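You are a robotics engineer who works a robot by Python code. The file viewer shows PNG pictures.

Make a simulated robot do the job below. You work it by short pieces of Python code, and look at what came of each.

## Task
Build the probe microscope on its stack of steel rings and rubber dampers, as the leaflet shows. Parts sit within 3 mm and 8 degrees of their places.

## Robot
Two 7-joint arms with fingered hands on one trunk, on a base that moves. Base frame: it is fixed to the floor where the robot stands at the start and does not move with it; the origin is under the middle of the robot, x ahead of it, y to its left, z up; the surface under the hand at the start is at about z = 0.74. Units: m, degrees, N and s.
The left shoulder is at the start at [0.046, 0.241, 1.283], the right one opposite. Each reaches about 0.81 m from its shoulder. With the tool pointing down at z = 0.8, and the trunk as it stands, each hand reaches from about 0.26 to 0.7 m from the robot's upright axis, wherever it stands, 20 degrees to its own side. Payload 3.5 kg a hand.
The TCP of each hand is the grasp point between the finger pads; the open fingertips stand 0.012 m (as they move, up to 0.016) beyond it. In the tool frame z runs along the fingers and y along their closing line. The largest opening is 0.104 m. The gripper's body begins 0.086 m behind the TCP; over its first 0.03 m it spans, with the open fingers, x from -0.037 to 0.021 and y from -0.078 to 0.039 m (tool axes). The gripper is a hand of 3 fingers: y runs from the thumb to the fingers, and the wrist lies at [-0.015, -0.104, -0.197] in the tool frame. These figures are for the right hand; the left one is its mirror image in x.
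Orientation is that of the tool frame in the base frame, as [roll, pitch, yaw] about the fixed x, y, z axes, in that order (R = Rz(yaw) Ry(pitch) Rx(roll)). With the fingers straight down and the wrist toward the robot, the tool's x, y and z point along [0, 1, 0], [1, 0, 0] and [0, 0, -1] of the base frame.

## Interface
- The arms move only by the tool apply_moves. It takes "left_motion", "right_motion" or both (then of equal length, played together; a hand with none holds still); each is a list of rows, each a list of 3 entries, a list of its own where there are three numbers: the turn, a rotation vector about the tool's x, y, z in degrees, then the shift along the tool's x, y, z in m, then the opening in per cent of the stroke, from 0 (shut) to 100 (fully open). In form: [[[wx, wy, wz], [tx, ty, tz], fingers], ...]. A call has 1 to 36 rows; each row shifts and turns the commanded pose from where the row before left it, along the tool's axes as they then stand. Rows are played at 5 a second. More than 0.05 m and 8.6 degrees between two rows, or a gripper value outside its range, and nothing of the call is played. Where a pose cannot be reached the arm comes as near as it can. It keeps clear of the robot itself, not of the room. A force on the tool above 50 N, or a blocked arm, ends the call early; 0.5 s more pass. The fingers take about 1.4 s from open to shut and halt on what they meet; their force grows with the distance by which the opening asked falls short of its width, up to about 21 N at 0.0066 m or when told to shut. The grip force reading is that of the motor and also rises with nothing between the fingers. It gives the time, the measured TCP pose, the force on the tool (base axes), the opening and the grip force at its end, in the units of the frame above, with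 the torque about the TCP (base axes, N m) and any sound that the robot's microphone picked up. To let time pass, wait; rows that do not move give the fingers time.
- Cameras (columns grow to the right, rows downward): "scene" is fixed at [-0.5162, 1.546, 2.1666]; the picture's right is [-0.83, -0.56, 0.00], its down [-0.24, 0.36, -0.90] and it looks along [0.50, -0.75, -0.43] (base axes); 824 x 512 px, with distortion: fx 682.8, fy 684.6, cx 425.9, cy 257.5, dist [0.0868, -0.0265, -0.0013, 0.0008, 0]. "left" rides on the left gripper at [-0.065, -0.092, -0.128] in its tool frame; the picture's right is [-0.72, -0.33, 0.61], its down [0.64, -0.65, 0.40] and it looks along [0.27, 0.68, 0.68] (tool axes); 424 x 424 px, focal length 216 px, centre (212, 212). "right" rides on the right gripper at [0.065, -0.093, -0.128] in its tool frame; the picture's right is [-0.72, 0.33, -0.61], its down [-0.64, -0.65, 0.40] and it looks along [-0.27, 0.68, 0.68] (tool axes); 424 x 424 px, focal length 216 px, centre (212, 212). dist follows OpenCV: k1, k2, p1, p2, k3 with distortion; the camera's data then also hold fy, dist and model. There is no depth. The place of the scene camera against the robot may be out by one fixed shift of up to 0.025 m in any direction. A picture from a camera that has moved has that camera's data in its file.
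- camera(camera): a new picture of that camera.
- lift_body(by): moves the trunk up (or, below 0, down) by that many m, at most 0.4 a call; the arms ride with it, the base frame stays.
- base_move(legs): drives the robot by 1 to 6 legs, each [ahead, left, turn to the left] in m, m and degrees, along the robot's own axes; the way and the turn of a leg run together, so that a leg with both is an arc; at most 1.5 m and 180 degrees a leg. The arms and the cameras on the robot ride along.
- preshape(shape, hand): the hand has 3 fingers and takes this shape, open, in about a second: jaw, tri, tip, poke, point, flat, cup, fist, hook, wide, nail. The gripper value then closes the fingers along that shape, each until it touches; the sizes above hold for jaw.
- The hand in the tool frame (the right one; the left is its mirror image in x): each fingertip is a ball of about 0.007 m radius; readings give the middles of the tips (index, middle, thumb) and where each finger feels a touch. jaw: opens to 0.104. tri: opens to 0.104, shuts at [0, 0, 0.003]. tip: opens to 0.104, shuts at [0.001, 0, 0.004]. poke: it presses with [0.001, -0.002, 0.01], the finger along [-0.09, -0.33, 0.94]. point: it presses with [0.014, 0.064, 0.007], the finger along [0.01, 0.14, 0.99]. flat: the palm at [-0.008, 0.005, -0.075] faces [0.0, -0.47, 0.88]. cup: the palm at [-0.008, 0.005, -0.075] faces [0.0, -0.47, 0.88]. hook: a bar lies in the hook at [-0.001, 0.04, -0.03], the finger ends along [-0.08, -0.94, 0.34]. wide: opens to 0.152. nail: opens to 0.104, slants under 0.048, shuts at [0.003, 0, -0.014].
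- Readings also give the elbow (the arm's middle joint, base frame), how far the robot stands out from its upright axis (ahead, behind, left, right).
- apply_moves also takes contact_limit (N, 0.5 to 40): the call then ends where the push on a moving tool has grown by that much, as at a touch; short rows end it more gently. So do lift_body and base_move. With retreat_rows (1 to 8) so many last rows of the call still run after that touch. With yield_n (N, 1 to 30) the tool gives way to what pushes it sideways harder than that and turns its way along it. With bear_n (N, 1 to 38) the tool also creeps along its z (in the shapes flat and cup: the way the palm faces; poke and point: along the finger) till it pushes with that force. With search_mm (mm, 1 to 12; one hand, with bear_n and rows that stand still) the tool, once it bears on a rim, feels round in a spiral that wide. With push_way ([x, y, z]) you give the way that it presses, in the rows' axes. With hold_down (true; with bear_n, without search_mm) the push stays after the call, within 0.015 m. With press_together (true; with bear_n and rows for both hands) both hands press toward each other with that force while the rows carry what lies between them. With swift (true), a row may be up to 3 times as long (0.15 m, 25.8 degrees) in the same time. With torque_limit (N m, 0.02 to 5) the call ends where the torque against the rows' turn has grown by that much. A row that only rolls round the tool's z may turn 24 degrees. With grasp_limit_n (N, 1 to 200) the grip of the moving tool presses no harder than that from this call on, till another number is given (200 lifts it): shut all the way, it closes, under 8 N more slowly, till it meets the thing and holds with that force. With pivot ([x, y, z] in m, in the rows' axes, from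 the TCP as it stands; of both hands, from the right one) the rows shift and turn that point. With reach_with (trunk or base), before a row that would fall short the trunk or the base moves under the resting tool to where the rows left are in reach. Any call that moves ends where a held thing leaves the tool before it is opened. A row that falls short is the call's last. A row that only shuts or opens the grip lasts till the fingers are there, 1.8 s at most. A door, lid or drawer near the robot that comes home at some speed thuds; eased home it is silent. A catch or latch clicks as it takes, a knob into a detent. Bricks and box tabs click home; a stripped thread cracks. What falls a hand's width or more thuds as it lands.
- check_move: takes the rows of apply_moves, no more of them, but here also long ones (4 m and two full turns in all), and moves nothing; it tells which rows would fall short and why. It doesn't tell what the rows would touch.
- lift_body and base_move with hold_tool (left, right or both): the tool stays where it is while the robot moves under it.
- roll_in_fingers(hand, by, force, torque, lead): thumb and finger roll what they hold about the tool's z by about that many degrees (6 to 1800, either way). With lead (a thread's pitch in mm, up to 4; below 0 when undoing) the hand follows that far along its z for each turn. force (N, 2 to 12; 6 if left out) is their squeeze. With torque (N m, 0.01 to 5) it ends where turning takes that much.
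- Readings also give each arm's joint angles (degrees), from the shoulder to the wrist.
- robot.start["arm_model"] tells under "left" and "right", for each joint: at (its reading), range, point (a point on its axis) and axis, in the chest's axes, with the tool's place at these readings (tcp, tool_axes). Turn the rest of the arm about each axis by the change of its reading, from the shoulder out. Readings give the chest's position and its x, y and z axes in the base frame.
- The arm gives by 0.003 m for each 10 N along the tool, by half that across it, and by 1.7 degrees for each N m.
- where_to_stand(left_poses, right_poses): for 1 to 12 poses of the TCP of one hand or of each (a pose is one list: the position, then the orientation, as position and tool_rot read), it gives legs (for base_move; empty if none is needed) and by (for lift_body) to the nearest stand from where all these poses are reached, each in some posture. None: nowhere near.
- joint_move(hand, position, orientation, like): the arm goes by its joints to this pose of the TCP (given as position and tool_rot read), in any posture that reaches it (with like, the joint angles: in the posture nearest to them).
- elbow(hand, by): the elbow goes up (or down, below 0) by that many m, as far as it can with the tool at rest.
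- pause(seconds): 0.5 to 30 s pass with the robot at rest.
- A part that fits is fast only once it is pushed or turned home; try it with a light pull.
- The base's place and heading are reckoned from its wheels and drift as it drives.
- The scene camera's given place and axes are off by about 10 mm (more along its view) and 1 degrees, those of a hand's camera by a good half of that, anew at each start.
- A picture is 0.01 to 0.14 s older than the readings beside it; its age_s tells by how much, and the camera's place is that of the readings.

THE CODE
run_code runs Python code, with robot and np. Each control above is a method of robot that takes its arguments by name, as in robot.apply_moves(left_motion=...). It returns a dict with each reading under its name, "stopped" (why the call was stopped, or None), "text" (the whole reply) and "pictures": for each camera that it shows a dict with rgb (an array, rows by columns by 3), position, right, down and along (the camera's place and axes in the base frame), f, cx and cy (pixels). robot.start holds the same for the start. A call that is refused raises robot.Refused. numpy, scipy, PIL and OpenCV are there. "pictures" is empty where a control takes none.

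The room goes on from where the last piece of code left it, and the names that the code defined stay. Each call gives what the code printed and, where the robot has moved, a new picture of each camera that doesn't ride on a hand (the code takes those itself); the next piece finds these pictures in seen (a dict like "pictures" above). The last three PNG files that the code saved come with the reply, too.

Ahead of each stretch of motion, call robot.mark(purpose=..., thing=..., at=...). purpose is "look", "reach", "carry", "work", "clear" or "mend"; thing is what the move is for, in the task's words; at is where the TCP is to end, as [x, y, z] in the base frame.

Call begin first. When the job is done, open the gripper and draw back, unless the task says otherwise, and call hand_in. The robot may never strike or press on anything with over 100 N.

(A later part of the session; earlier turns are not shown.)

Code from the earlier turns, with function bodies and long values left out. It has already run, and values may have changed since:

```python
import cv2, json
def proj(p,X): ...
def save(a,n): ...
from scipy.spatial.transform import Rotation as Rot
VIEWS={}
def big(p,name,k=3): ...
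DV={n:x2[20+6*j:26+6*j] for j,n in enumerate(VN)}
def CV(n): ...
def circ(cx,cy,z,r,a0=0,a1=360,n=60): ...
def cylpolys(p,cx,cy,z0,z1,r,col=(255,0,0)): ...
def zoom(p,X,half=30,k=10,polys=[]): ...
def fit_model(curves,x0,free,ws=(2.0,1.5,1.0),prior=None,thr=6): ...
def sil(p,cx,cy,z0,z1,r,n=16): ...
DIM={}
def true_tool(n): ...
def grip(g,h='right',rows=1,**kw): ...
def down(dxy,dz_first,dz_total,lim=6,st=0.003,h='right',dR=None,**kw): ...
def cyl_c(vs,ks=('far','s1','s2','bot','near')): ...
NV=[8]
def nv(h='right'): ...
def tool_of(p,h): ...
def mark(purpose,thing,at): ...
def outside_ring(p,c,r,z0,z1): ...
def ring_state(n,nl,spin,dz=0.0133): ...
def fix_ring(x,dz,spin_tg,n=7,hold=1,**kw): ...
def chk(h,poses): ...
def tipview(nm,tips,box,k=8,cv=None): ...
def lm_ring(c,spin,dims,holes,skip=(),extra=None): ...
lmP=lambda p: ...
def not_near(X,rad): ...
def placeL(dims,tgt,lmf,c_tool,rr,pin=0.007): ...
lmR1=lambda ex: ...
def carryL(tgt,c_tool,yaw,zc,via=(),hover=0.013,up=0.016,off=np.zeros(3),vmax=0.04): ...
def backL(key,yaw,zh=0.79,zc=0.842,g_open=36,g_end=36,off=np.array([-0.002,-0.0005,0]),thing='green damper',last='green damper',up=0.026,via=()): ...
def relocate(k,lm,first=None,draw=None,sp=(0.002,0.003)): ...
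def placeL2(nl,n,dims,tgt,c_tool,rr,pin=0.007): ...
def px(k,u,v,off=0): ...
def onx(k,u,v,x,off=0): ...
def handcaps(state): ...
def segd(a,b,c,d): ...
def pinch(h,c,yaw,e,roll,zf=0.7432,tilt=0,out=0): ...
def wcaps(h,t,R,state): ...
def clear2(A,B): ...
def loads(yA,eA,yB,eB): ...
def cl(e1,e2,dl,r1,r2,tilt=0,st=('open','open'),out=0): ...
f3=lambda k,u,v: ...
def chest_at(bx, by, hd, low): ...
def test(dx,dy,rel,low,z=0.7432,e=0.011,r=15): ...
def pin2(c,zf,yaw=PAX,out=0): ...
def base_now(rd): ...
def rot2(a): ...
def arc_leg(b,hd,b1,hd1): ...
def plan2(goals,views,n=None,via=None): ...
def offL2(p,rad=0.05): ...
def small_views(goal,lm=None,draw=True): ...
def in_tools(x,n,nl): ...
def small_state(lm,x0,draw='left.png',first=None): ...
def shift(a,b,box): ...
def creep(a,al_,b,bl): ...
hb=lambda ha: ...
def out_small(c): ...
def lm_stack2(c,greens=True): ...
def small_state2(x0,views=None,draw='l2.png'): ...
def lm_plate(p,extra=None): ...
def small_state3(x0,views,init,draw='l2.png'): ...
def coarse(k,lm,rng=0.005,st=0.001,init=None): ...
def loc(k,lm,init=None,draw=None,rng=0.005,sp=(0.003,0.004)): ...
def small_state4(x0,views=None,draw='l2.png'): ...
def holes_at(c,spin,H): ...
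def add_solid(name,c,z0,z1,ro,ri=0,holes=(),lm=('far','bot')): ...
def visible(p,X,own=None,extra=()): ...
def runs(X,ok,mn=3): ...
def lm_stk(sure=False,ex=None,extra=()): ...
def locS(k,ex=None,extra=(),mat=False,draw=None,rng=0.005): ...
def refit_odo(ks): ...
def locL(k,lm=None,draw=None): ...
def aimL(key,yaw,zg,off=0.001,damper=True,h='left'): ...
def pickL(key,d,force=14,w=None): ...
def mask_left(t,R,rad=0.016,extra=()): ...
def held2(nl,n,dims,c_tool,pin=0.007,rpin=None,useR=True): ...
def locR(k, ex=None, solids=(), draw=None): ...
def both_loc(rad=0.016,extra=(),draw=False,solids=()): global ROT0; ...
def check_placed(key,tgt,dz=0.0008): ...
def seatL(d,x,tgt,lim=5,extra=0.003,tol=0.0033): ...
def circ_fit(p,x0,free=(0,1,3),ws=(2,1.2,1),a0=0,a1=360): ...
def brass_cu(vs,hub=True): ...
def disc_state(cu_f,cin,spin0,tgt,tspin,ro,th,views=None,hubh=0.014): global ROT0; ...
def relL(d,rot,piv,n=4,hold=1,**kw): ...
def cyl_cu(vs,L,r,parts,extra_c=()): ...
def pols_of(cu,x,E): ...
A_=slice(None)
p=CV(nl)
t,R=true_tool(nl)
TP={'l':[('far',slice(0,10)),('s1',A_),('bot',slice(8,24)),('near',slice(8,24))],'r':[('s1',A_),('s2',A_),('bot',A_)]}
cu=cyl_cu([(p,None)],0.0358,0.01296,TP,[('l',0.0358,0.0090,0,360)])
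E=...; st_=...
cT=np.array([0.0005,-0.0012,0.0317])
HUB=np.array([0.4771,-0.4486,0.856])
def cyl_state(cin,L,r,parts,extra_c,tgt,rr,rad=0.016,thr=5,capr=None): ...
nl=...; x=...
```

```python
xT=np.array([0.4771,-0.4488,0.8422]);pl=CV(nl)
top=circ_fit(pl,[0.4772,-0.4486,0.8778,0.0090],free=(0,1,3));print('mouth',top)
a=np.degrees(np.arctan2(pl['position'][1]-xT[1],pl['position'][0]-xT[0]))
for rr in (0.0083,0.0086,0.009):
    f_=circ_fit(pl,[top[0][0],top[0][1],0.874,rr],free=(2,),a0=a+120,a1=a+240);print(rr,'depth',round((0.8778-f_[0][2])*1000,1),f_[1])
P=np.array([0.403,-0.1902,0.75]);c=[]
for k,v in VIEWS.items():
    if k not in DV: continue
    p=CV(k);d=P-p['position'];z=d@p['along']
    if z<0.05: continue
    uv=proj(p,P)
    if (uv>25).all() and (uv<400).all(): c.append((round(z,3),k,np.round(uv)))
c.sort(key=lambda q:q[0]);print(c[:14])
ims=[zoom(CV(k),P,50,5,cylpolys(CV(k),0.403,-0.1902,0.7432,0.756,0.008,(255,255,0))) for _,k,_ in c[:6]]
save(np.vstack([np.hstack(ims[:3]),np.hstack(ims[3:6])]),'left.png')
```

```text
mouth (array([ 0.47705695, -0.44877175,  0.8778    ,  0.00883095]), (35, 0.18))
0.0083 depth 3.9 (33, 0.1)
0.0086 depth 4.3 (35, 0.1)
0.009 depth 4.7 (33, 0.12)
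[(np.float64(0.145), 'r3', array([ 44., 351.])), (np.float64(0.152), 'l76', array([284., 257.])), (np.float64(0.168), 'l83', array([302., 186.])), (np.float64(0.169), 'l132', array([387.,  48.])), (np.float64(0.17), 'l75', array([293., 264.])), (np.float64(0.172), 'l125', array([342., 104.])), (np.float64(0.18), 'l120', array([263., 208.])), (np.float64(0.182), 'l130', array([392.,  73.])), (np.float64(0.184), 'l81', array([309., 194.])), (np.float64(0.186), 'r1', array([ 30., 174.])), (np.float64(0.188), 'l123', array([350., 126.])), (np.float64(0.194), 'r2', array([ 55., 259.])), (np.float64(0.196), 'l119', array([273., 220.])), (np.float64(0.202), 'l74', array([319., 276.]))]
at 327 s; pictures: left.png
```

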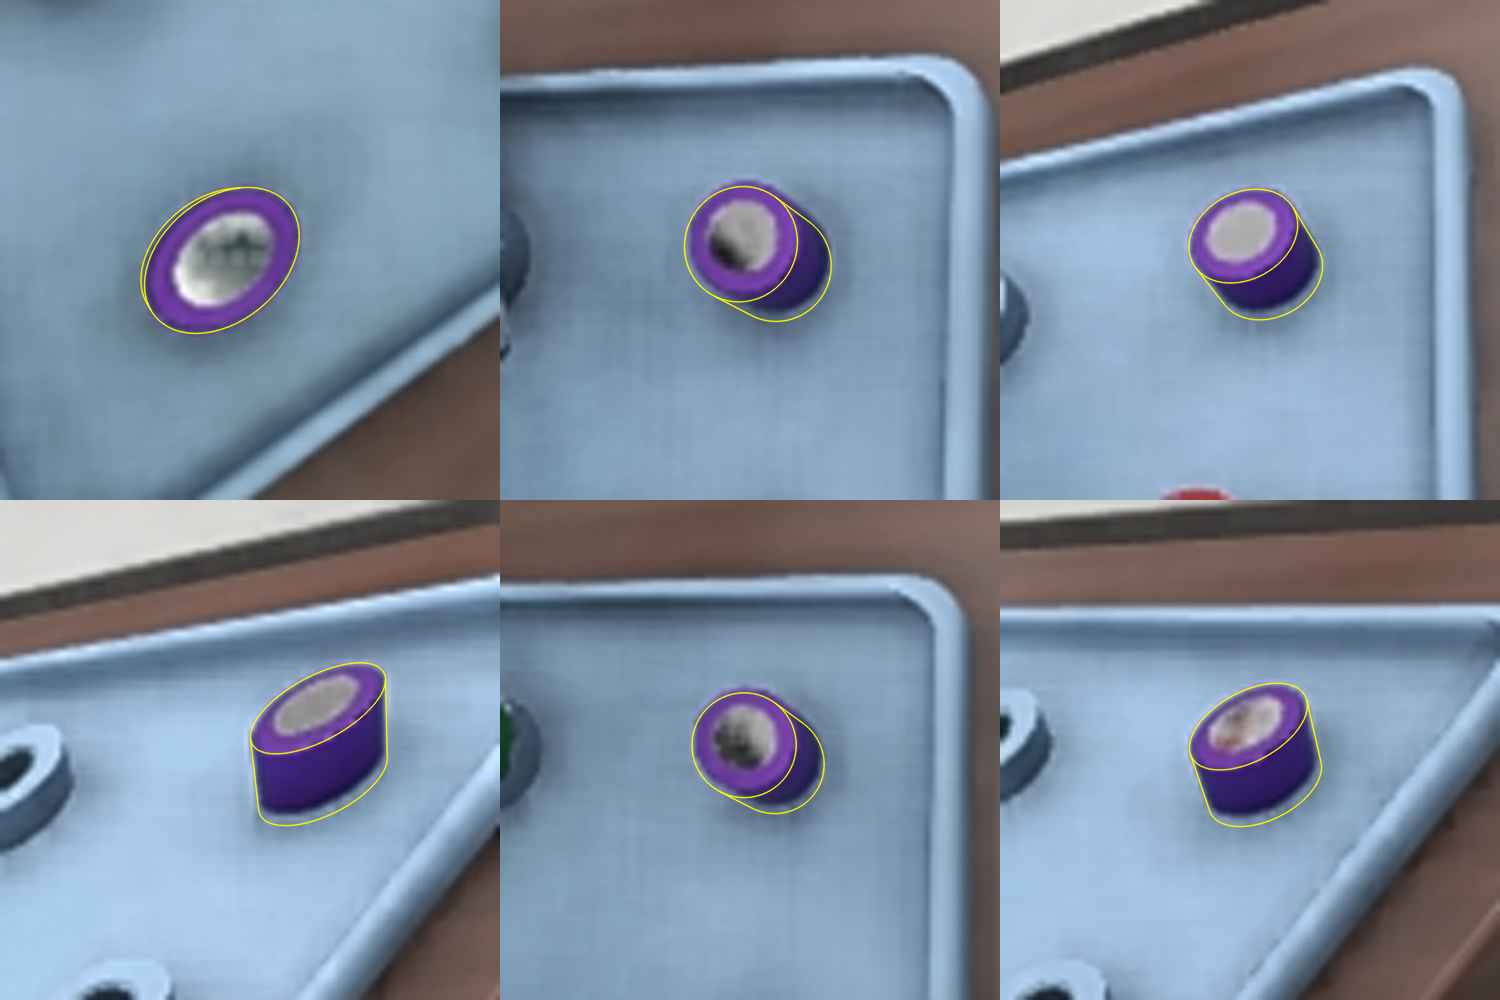

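```python
ks=['l76','l83','l132','l125','l120','l130']
def rect(p,z,x0=0.36,x1=0.46,y0=-0.24,y1=-0.14,s=5000):
    xs=np.arange(x1,x0,-1/s);ys=np.arange(y1,y0,-1/s);X,Y=np.meshgrid(xs,ys,indexing='ij')
    uv=proj(p,np.stack([X,Y,np.full_like(X,z)],-1)).astype(np.float32)
    im=cv2.remap(p['rgb'],uv[...,0],uv[...,1],cv2.INTER_CUBIC).copy()
    for x in np.arange(x1,x0,-0.01): cv2.line(im,(0,int((x1-x)*s)),(8,int((x1-x)*s)),(255,0,0),1)
    for y in np.arange(y1,y0,-0.01): cv2.line(im,(int((y1-y)*s),0),(int((y1-y)*s),8),(255,0,0),1)
    return im
vs=[CV(k) for k in ['r3','l76','l83','l125']]
save(np.vstack([np.hstack([rect(p,z,s=4800)[:480,:480] for p in vs]) for z in (0.7432,0.750)]),'left.png')
vs2=[(CV(k),None) for k in ['l83','l132','l125','l120','l130','l123','l81']]
x,st_,E=fit_model(cyl_c(vs2),DIM['purple'],[0,1,2,3,4],ws=(2,1.5,1));print(x,st_)
```

```text
[ 0.40300486 -0.19012146  0.74532951  0.7559424   0.00783421] (663, 0.17)
at 327 s; pictures: left.png
```

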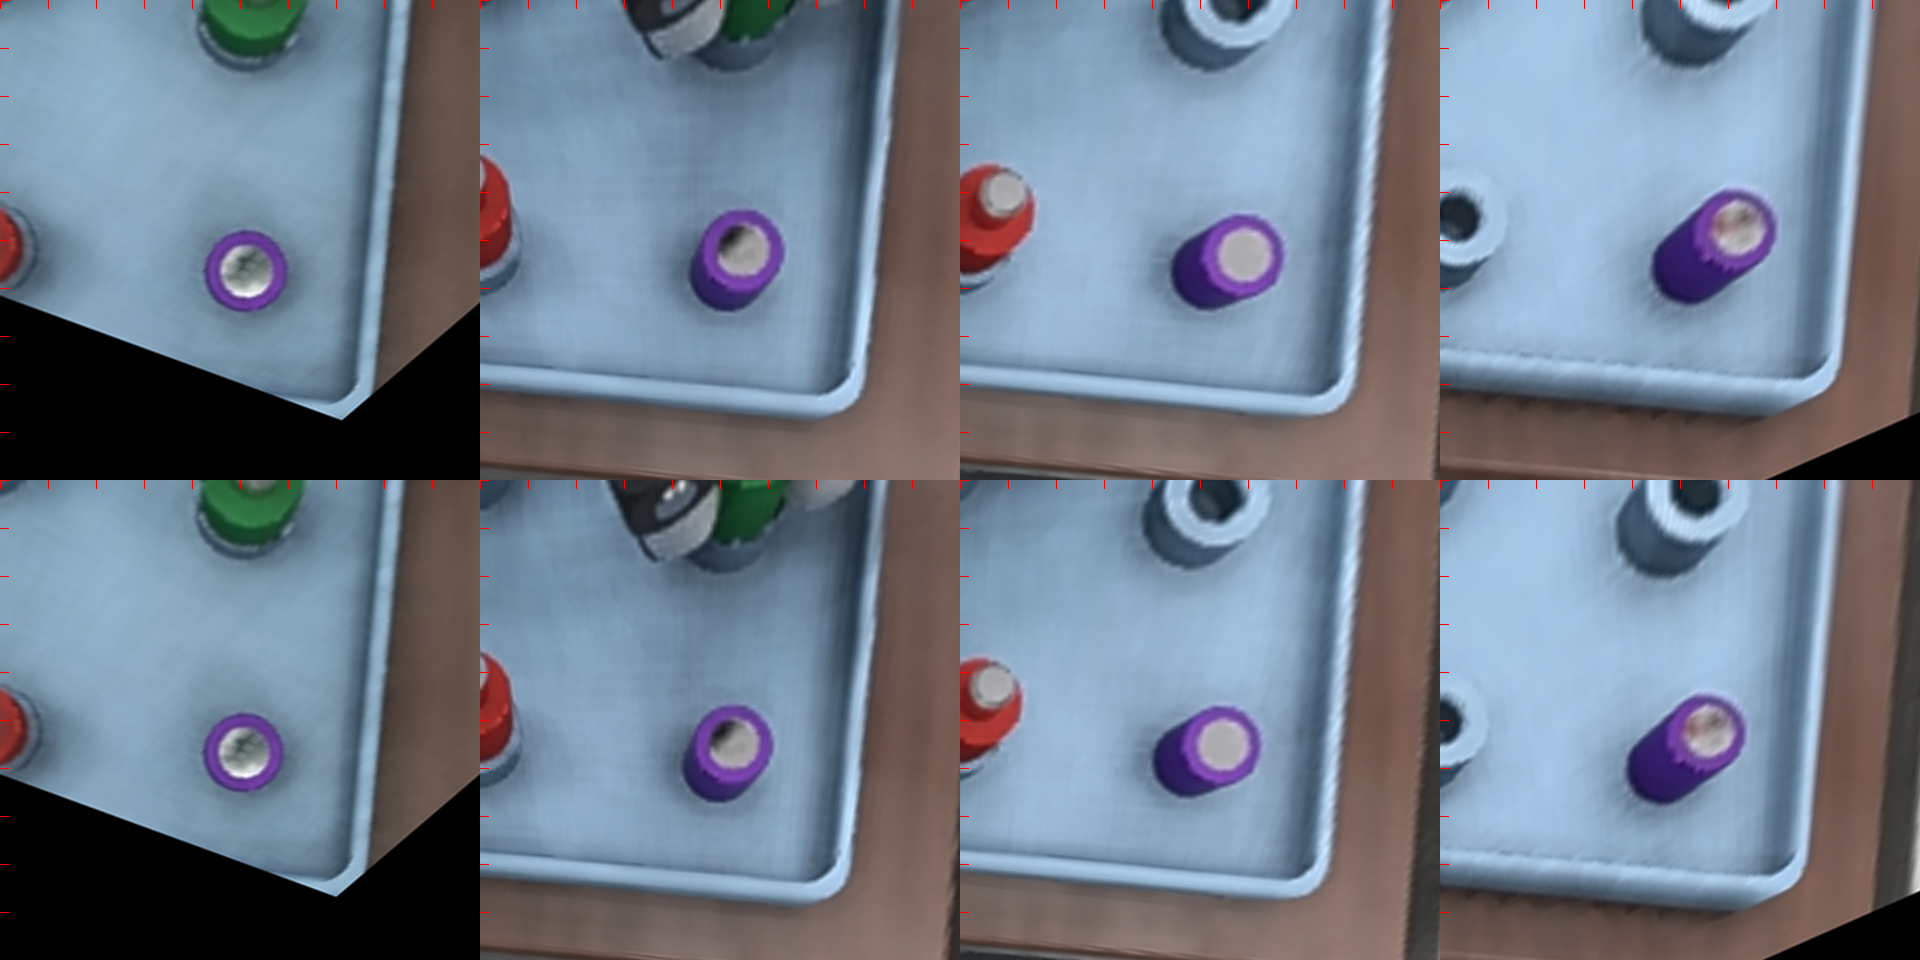

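```python
DIM['purple']=np.array([0.4030,-0.1901,0.7453,0.7559,0.00785])
add_solid('tube',(0.4771,-0.4488),0.856,0.8779,0.01296,0.0088,(),lm=('far','s1','s2'))
for yw,yw2 in ((48,-30),(40,-30),(55,-20)):
    chk('left',[((0.476,-0.451,0.90),-45),((0.45,-0.35,0.89),-10),((0.42,-0.25,0.83),25),((0.401,-0.192,0.78),yw),((0.401,-0.192,0.757),yw),((0.41,-0.23,0.86),30),((0.45,-0.38,0.905),-10),((0.476,-0.449,0.90),yw2),((0.476,-0.449,0.885),yw2)])
```

```text
left every row is in reach
left fingertips at the last pose, as now bent (base frame): [[0.488, -0.457, 0.879], [0.499, -0.443, 0.879], [0.465, -0.434, 0.88]]
left every row is in reach
left fingertips at the last pose, as now bent (base frame): [[0.488, -0.457, 0.879], [0.499, -0.443, 0.879], [0.465, -0.434, 0.88]]
left every row is in reach
left fingertips at the last pose, as now bent (base frame): [[0.491, -0.456, 0.879], [0.499, -0.44, 0.879], [0.464, -0.437, 0.88]]
at 327 s; pictures: scene
```

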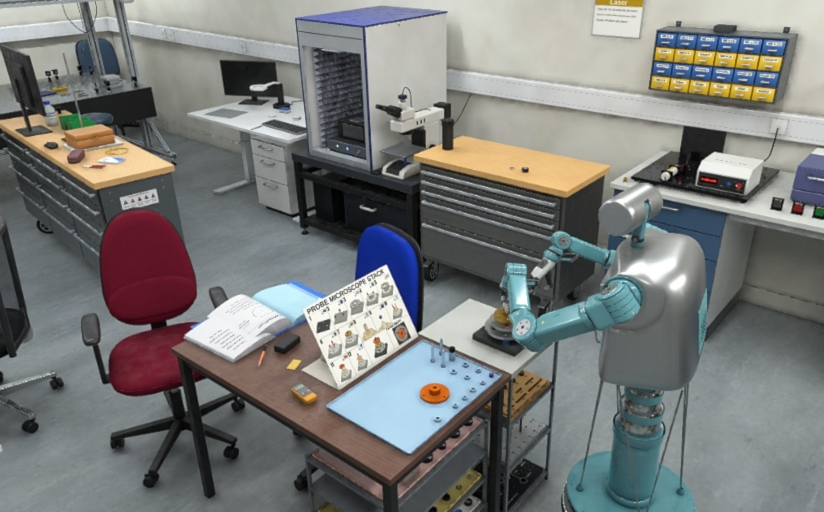

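```python
rd=backL('purple',48,zh=0.779,zc=0.845,g_open=40,g_end=26,off=np.array([-0.002,-0.002,0]),thing='purple sample',last='white tube',up=0.022,via=[np.array([0.44,-0.33,0.892])])
d,im=aimL('purple',48,0.7572,off=0.001,damper=False)
nl='l%d'%NV[0];big(VIEWS[nl],'l2.png')
n=nv();locR(n);pr=CV(n)
save(np.hstack([im,zoom(pr,np.array([0.4771,-0.4486,0.86]),40,9,cylpolys(pr,0.4771,-0.4488,0.856,0.8779,0.01296))]),'left.png')
```

```text
{'stopped': None, 'time_s': 335.1, 'position': [0.4033, -0.1878, 0.7789], 'tool_rot': [-180.0, -0.4, 138.4], 'force': [0.6, 0.5, 0.5], 'moment': [0.02, 0.01, -0.02], 'opening': 0.027, 'finger_force': 0.0, 'shape': 'tri', 'fingertips': [[-0.008, 0.02, 0.0045], [0.0082, 0.0205, 0.0042], [-0.0002, -0.0216, 0.003]], 'joint angles': [35.6, 24.7, -49.2, 109.8, -1.5, -107.1, 84.6], 'elbow': [0.1258, -0.0664, 0.9208]}
  >> ["left joints allow a turn about the tool's z of: [260.0, -10.0]"]
  err mm [ 1.5  0.6 -0.5]
locate l161 n 124 med 0.14 [ 2.3   3.77 -0.74] [ 0.32 -0.06  0.39] sd [0.38 0.23 0.35]
l161 purple [ 0.4031 -0.1899] (79, 0.16) shift from map [0.1 0.2] to go mm [ -0.4  -1.8 -21.4] rot [-0.05  0.41 -0.46] true-rep [1.2 3.6 0.1]
at 335 s; pictures: scene, l2.png, left.png
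```

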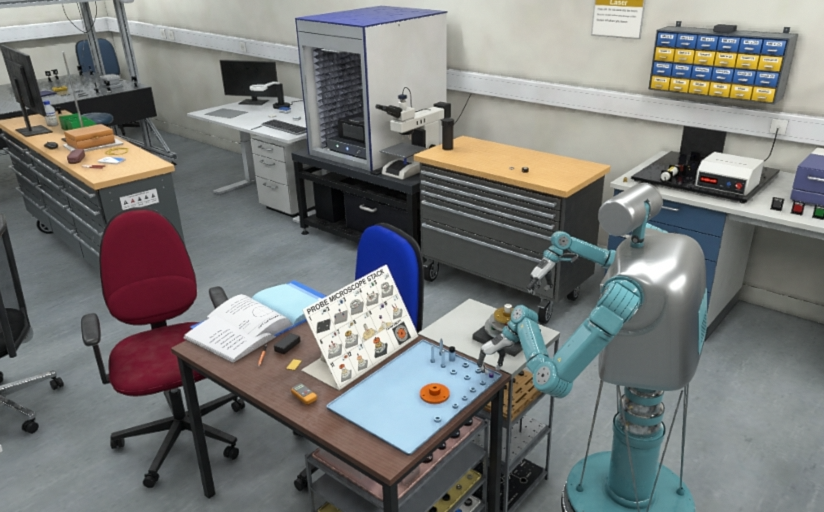

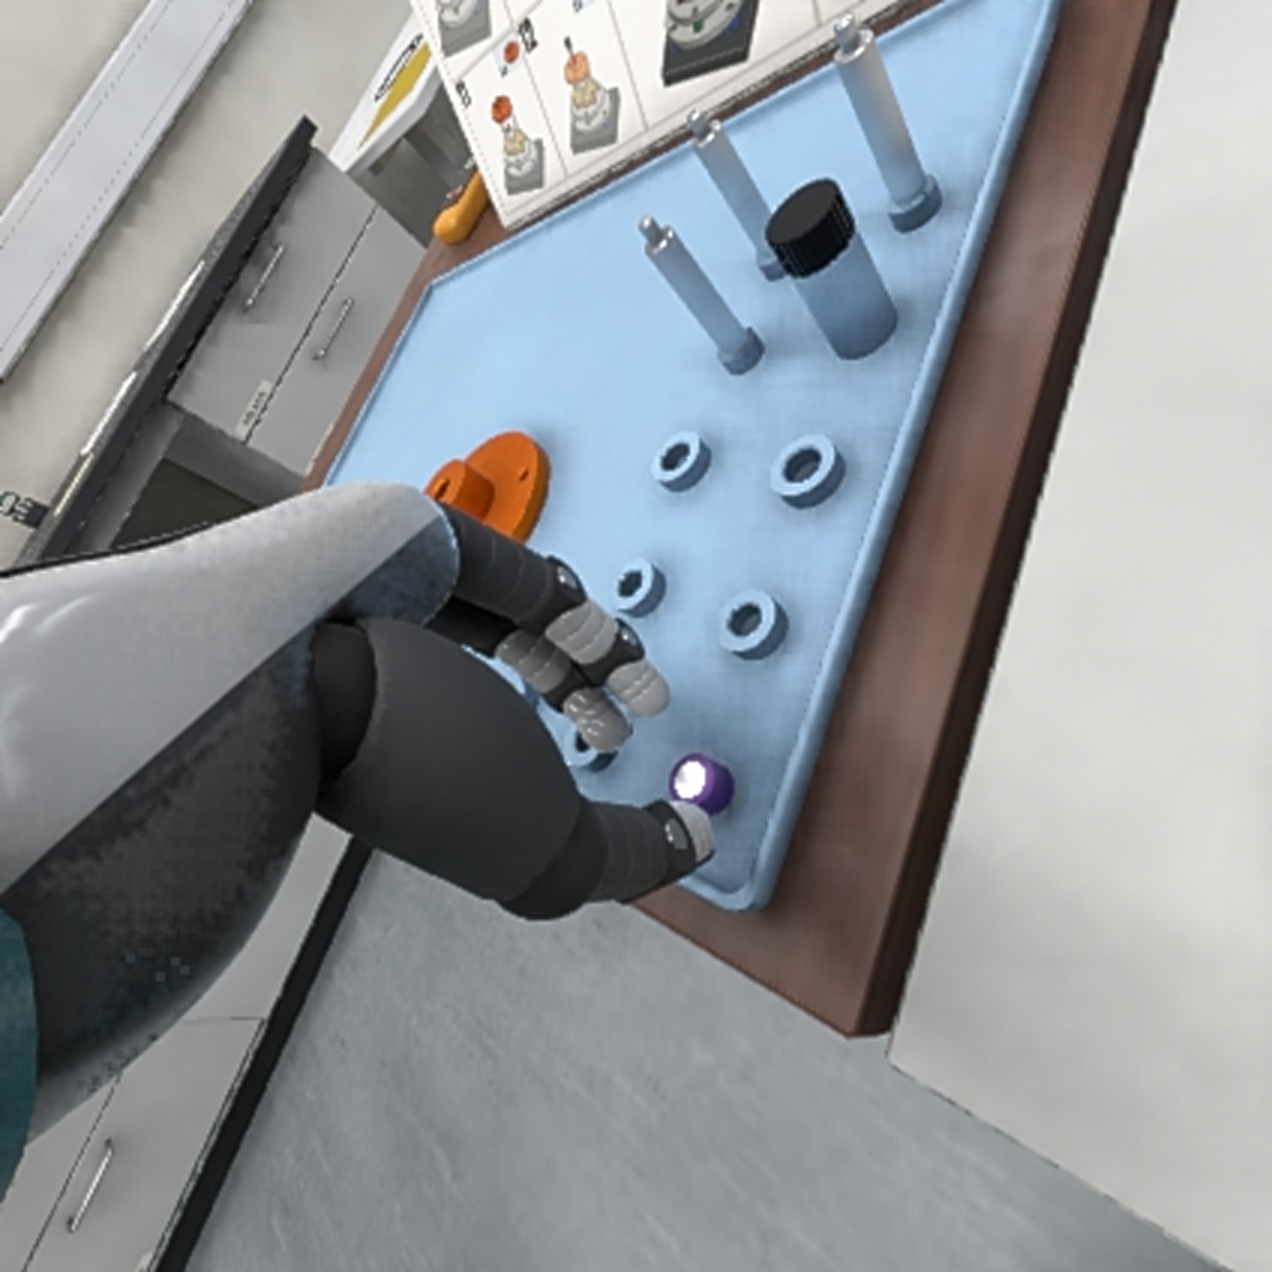

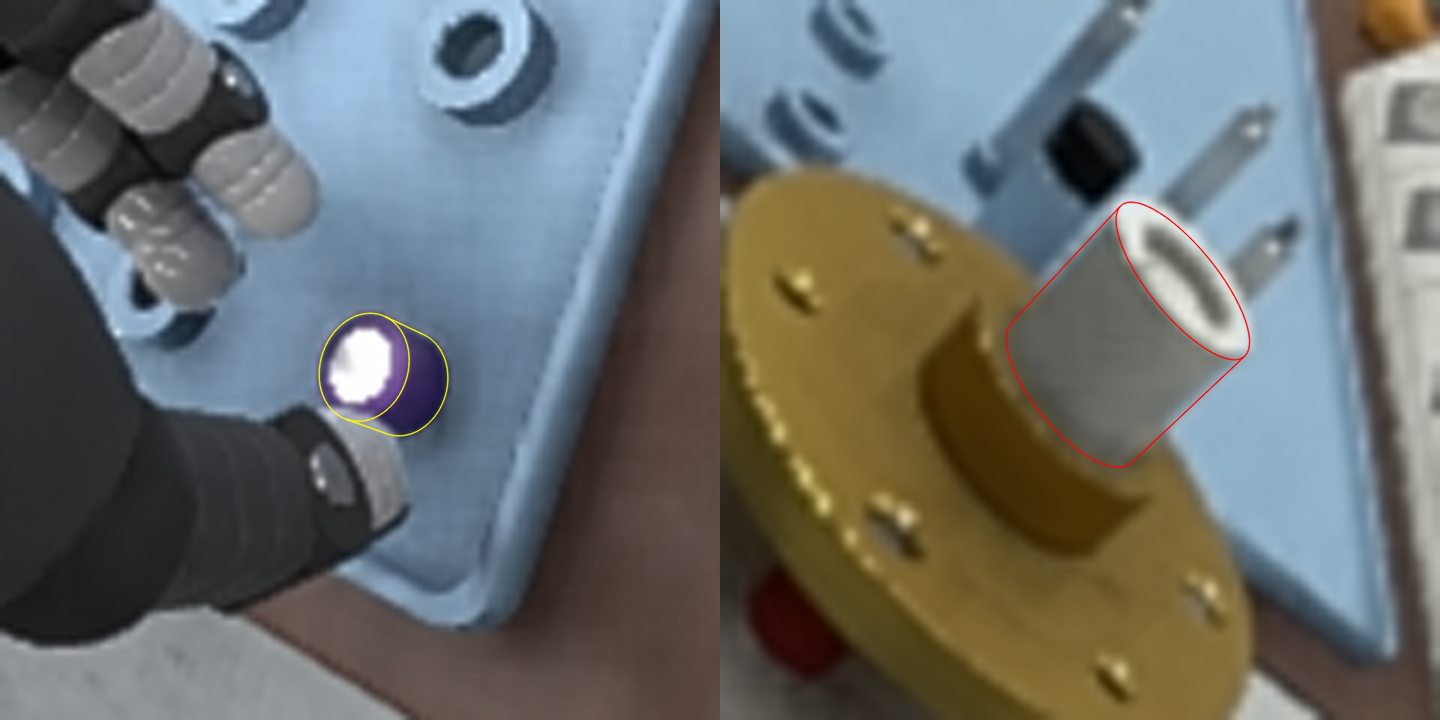

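```python
ok,cP=pickL('purple',np.array([-0.0001,-0.0014,-0.0218]),force=12)
nl='l%d'%NV[0];p=CV(nl);t,R=true_tool(nl);print(ok,t)
PP={'l':[('far',slice(0,8)),('s1',A_),('bot',slice(10,24)),('near',slice(10,24))],'r':[('s1',slice(0,4)),('s2',slice(8,12)),('bot',A_)]}
cu=cyl_cu([(p,None)],0.0106,0.00785,PP,[('l',0.0108,0.0052,0,360)])
x,st_,E=fit_model(cu,np.r_[t+R@np.array([0.0005,0.0,0.0115]),0,0],range(5),ws=(3,2,1.2,1),thr=4,prior=np.array([.001,.001,.0005,.05,.05]))
print(x,st_,'in tool',R.T@(x[:3]-t),'tilt',np.degrees(x[3:]))
save(zoom(p,x[:3]+[0,0,0.005],30,14,pols_of(cu,x,E)['l']),'left.png')
```

```text
{'stopped': None, 'time_s': 336.7, 'position': [0.4009, -0.1903, 0.7574], 'tool_rot': [180.0, -0.4, 138.3], 'force': [-0.8, -0.3, 2.4], 'mean force': [-0.14, 0.67, 2.41], 'moment': [-0.03, 0.03, 0.0], 'opening': 0.014, 'finger_force': 0.0, 'shape': 'tri', 'fingertips': [[-0.0073, 0.0134, 0.0046], [0.0082, 0.0134, 0.004], [0.0, -0.0149, 0.0035]], 'touch': [None, None, [-0.0034, -0.018, 0.0116]], 'joint angles': [34.1, 24.2, -50.0, 106.9, -2.8, -103.6, 85.6], 'elbow': [0.1186, -0.0706, 0.9131]}
  >> ["left joints allow a turn about the tool's z of: [260.0, -20.0]"]
  moved mm [ -1.8  -1.  -22. ]
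locate l163 n 101 med 0.13 [-0.36  4.61 -0.52] [ 0.3  -0.02  0.18] sd [0.56 0.56 0.77]
l163 bottom in tool [0.0005 0.0006 0.0112]
False [ 0.40302528 -0.19090207  0.75645194]
[ 0.40319234 -0.19251958  0.7475704  -0.0045384   0.04868045] (66, 0.15) in tool [-0.00125526 -0.00104145  0.00888064] tilt [-0.26003106  2.7891845 ]
at 337 s; pictures: scene, right.png, left.png
```

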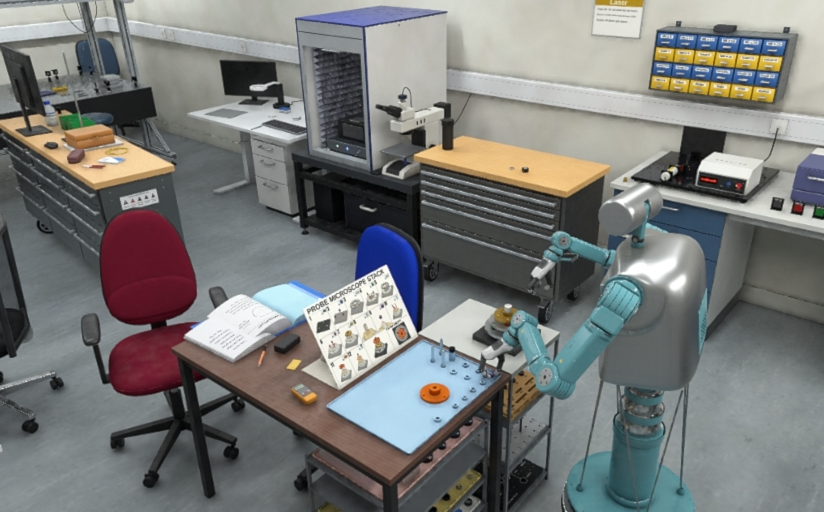

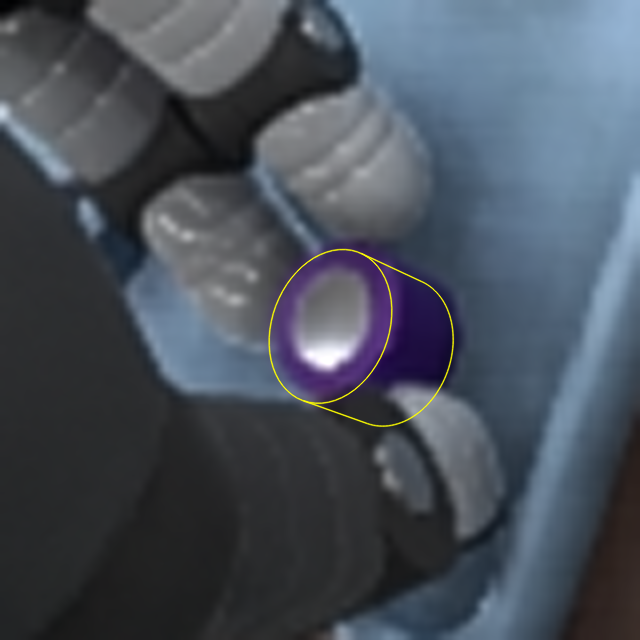

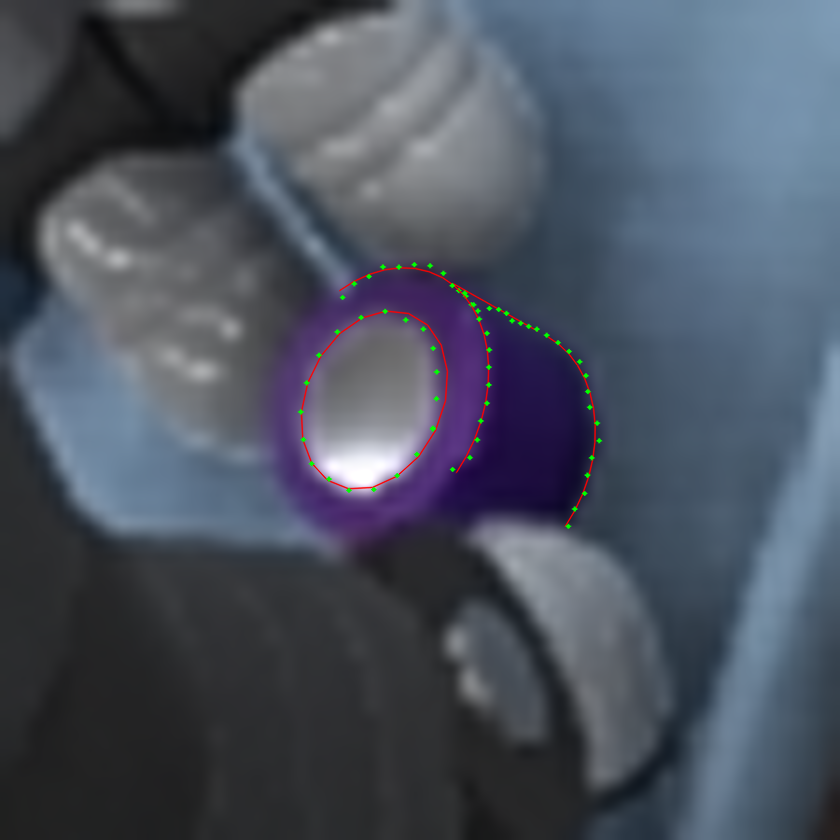

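```python
s=robot.camera(camera='left');print({k:v for k,v in s.items() if k not in('pictures',)})
```

```text
{'stopped': None, 'text': 'taken', 'taken': ''}
at 337 s; pictures: none, as the robot has not moved
```

```python
rd=grip(0,'left')
nl=nv('left');locL(nl);p=CV(nl);t,R=true_tool(nl)
cu=cyl_cu([(p,None)],0.0106,0.00785,PP,[('l',0.0108,0.0050,0,360)])
x,st_,E=fit_model(cu,np.r_[t+R@np.array([0.0,0.0,0.0110]),0,0],range(5),ws=(3,2,1.2,1),thr=4,prior=np.array([.001,.001,.0002,.05,.05]))
print(x,st_,'in tool',R.T@(x[:3]-t),'tilt',np.degrees(x[3:]))
save(zoom(p,x[:3]+[0,0,0.005],30,14,pols_of(cu,x,E)['l']),'left.png')
```

```text
{'stopped': None, 'time_s': 337.5, 'position': [0.401, -0.1901, 0.7573], 'tool_rot': [-179.9, -0.4, 138.4], 'force': [-0.3, -1.3, 2.4], 'mean force': [-0.41, -0.4, 2.97], 'moment': [0.01, 0.04, 0.0], 'opening': 0.0078, 'finger_force': 12.4, 'shape': 'tri', 'fingertips': [[-0.0086, 0.0107, 0.0041], [0.0085, 0.0089, 0.0041], [-0.0001, -0.0124, 0.0032]], 'touch': [[-0.0064, 0.0068, 0.0039], [0.004, 0.0059, 0.004], [0.0001, -0.008, 0.0044]], 'joint angles': [34.1, 24.2, -50.0, 106.9, -2.8, -103.6, 85.6], 'elbow': [0.1186, -0.0706, 0.9131]}
  >> ["left joints allow a turn about the tool's z of: [260.0, -20.0]"]
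locate l164 n 104 med 0.15 [-0.42  4.45 -0.69] [ 0.29 -0.05  0.2 ] sd [0.6  0.57 0.77]
[ 0.40297882 -0.19259609  0.74544506 -0.0321641   0.06256248] (63, 0.19) in tool [-0.00102837 -0.00140765  0.01098691] tilt [-1.84286742  3.58456601]
at 337 s; pictures: scene, left.png
```

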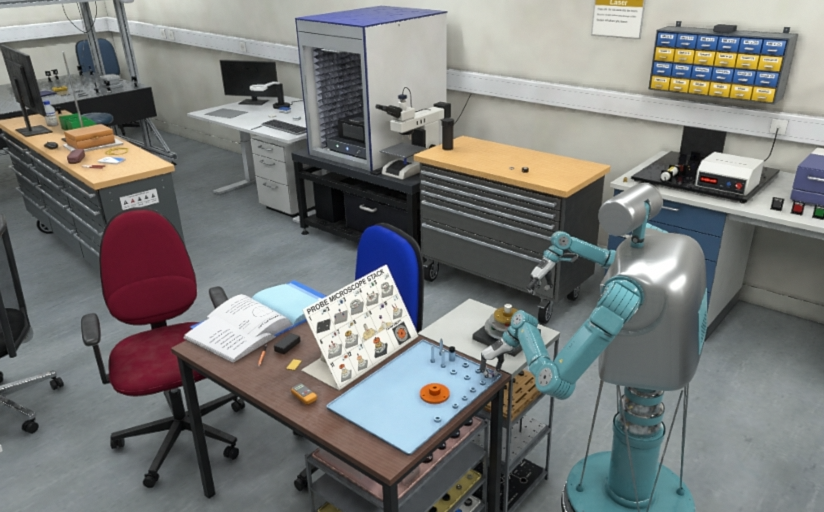

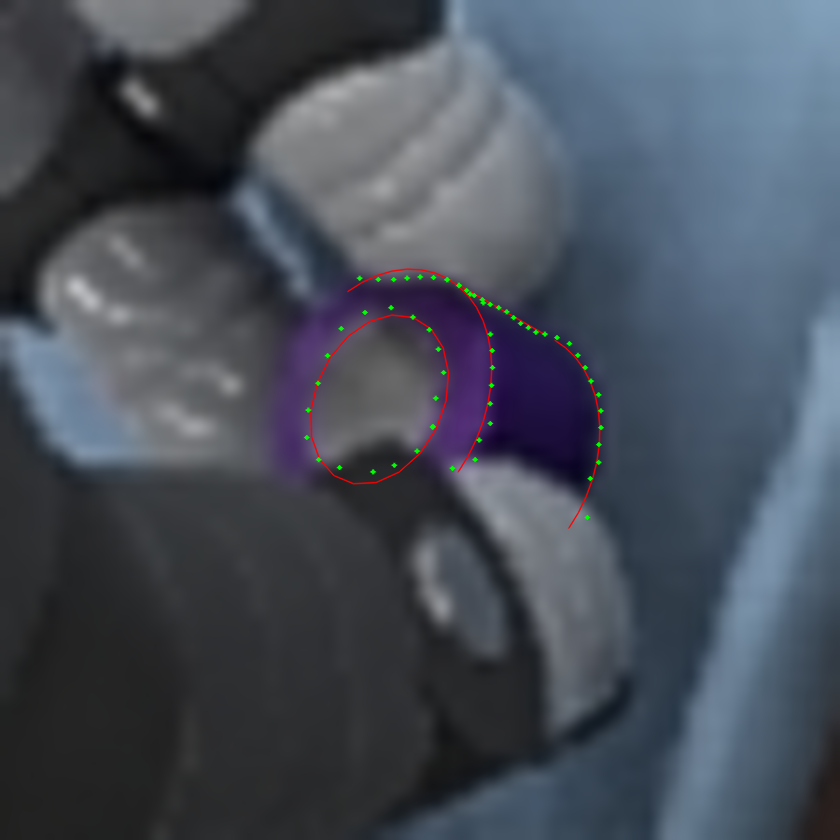

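```python
cP=np.array([-0.001,-0.0008,0.0112]);TT=np.array([0.4771,-0.4488,0.8779])
mark('carry','purple sample',[0.4771,-0.4488,0.889])
rd=carryL(TT,cP,-35,0.906,hover=0.007,off=np.array([-0.001,-0.001,0]))
PP={'l':[('far',slice(3,8)),('s1',A_),('bot',slice(15,24)),('near',slice(14,24))],'r':[('s1',slice(0,4)),('s2',slice(8,12)),('bot',A_)]}
x,n,nl=cyl_state(cP,0.0106,0.00785,PP,[('l',0.0108,0.0050,60,270)],TT,0.0088)
pl,pr=CV(nl),CV(n)
save(np.hstack([zoom(pl,x[:3],25,18),zoom(pr,x[:3],18,25)]),'right.png')
```

```text
{'stopped': None, 'time_s': 342.7, 'position': [0.4817, -0.4444, 0.8946], 'tool_rot': [-180.0, 0.0, 55.7], 'force': [-0.7, 0.0, -0.2], 'moment': [0.0, -0.01, -0.01], 'opening': 0.0069, 'finger_force': 12.0, 'shape': 'tri', 'fingertips': [[-0.0086, 0.0107, 0.0041], [0.0085, 0.0089, 0.0041], [-0.0001, -0.0124, 0.0032]], 'touch': [[-0.0057, 0.0074, 0.0043], [0.005, 0.006, 0.0041], [0.0, -0.0071, 0.0026]], 'joint angles': [62.6, 3.7, -56.9, 90.0, 34.8, -79.9, 22.6], 'elbow': [0.2493, -0.1599, 0.9991]}
  >> ["left joints allow a turn about the tool's z of: [80.0, -80.0]"]
  err mm [ 0.9 -1.1 -2. ]
locate l166 n 403 med 0.23 [ 2.01 -0.4  -1.32] [ 0.07 -0.4   0.08] sd [0.24 0.2  0.15]
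right camera moved [ 0.06 -0.18]
locate r165 n 620 med 0.24 [ 1.4  -0.58 -0.03] [-0.03  0.09  0.21] sd [0.19 0.2  0.2 ]
left true-rep [0.2 1.1 0.7]
1 [ 0.4769 -0.4503  0.8834] (52, 0.16) in tool [-0.0015 -0.0007  0.0114] tilt [-0.6  2.1] to go mm [ 0.2  1.5 -5.5]
2 [ 0.4775 -0.4503  0.8825] (69, 0.15) in tool [-0.0011 -0.0002  0.0123] tilt [0.4 3.3] to go mm [-0.4  1.5 -4.6]
tool rot [-0.28  0.29 -0.08]
at 343 s; pictures: scene, l2.png, left.png, right.png
```

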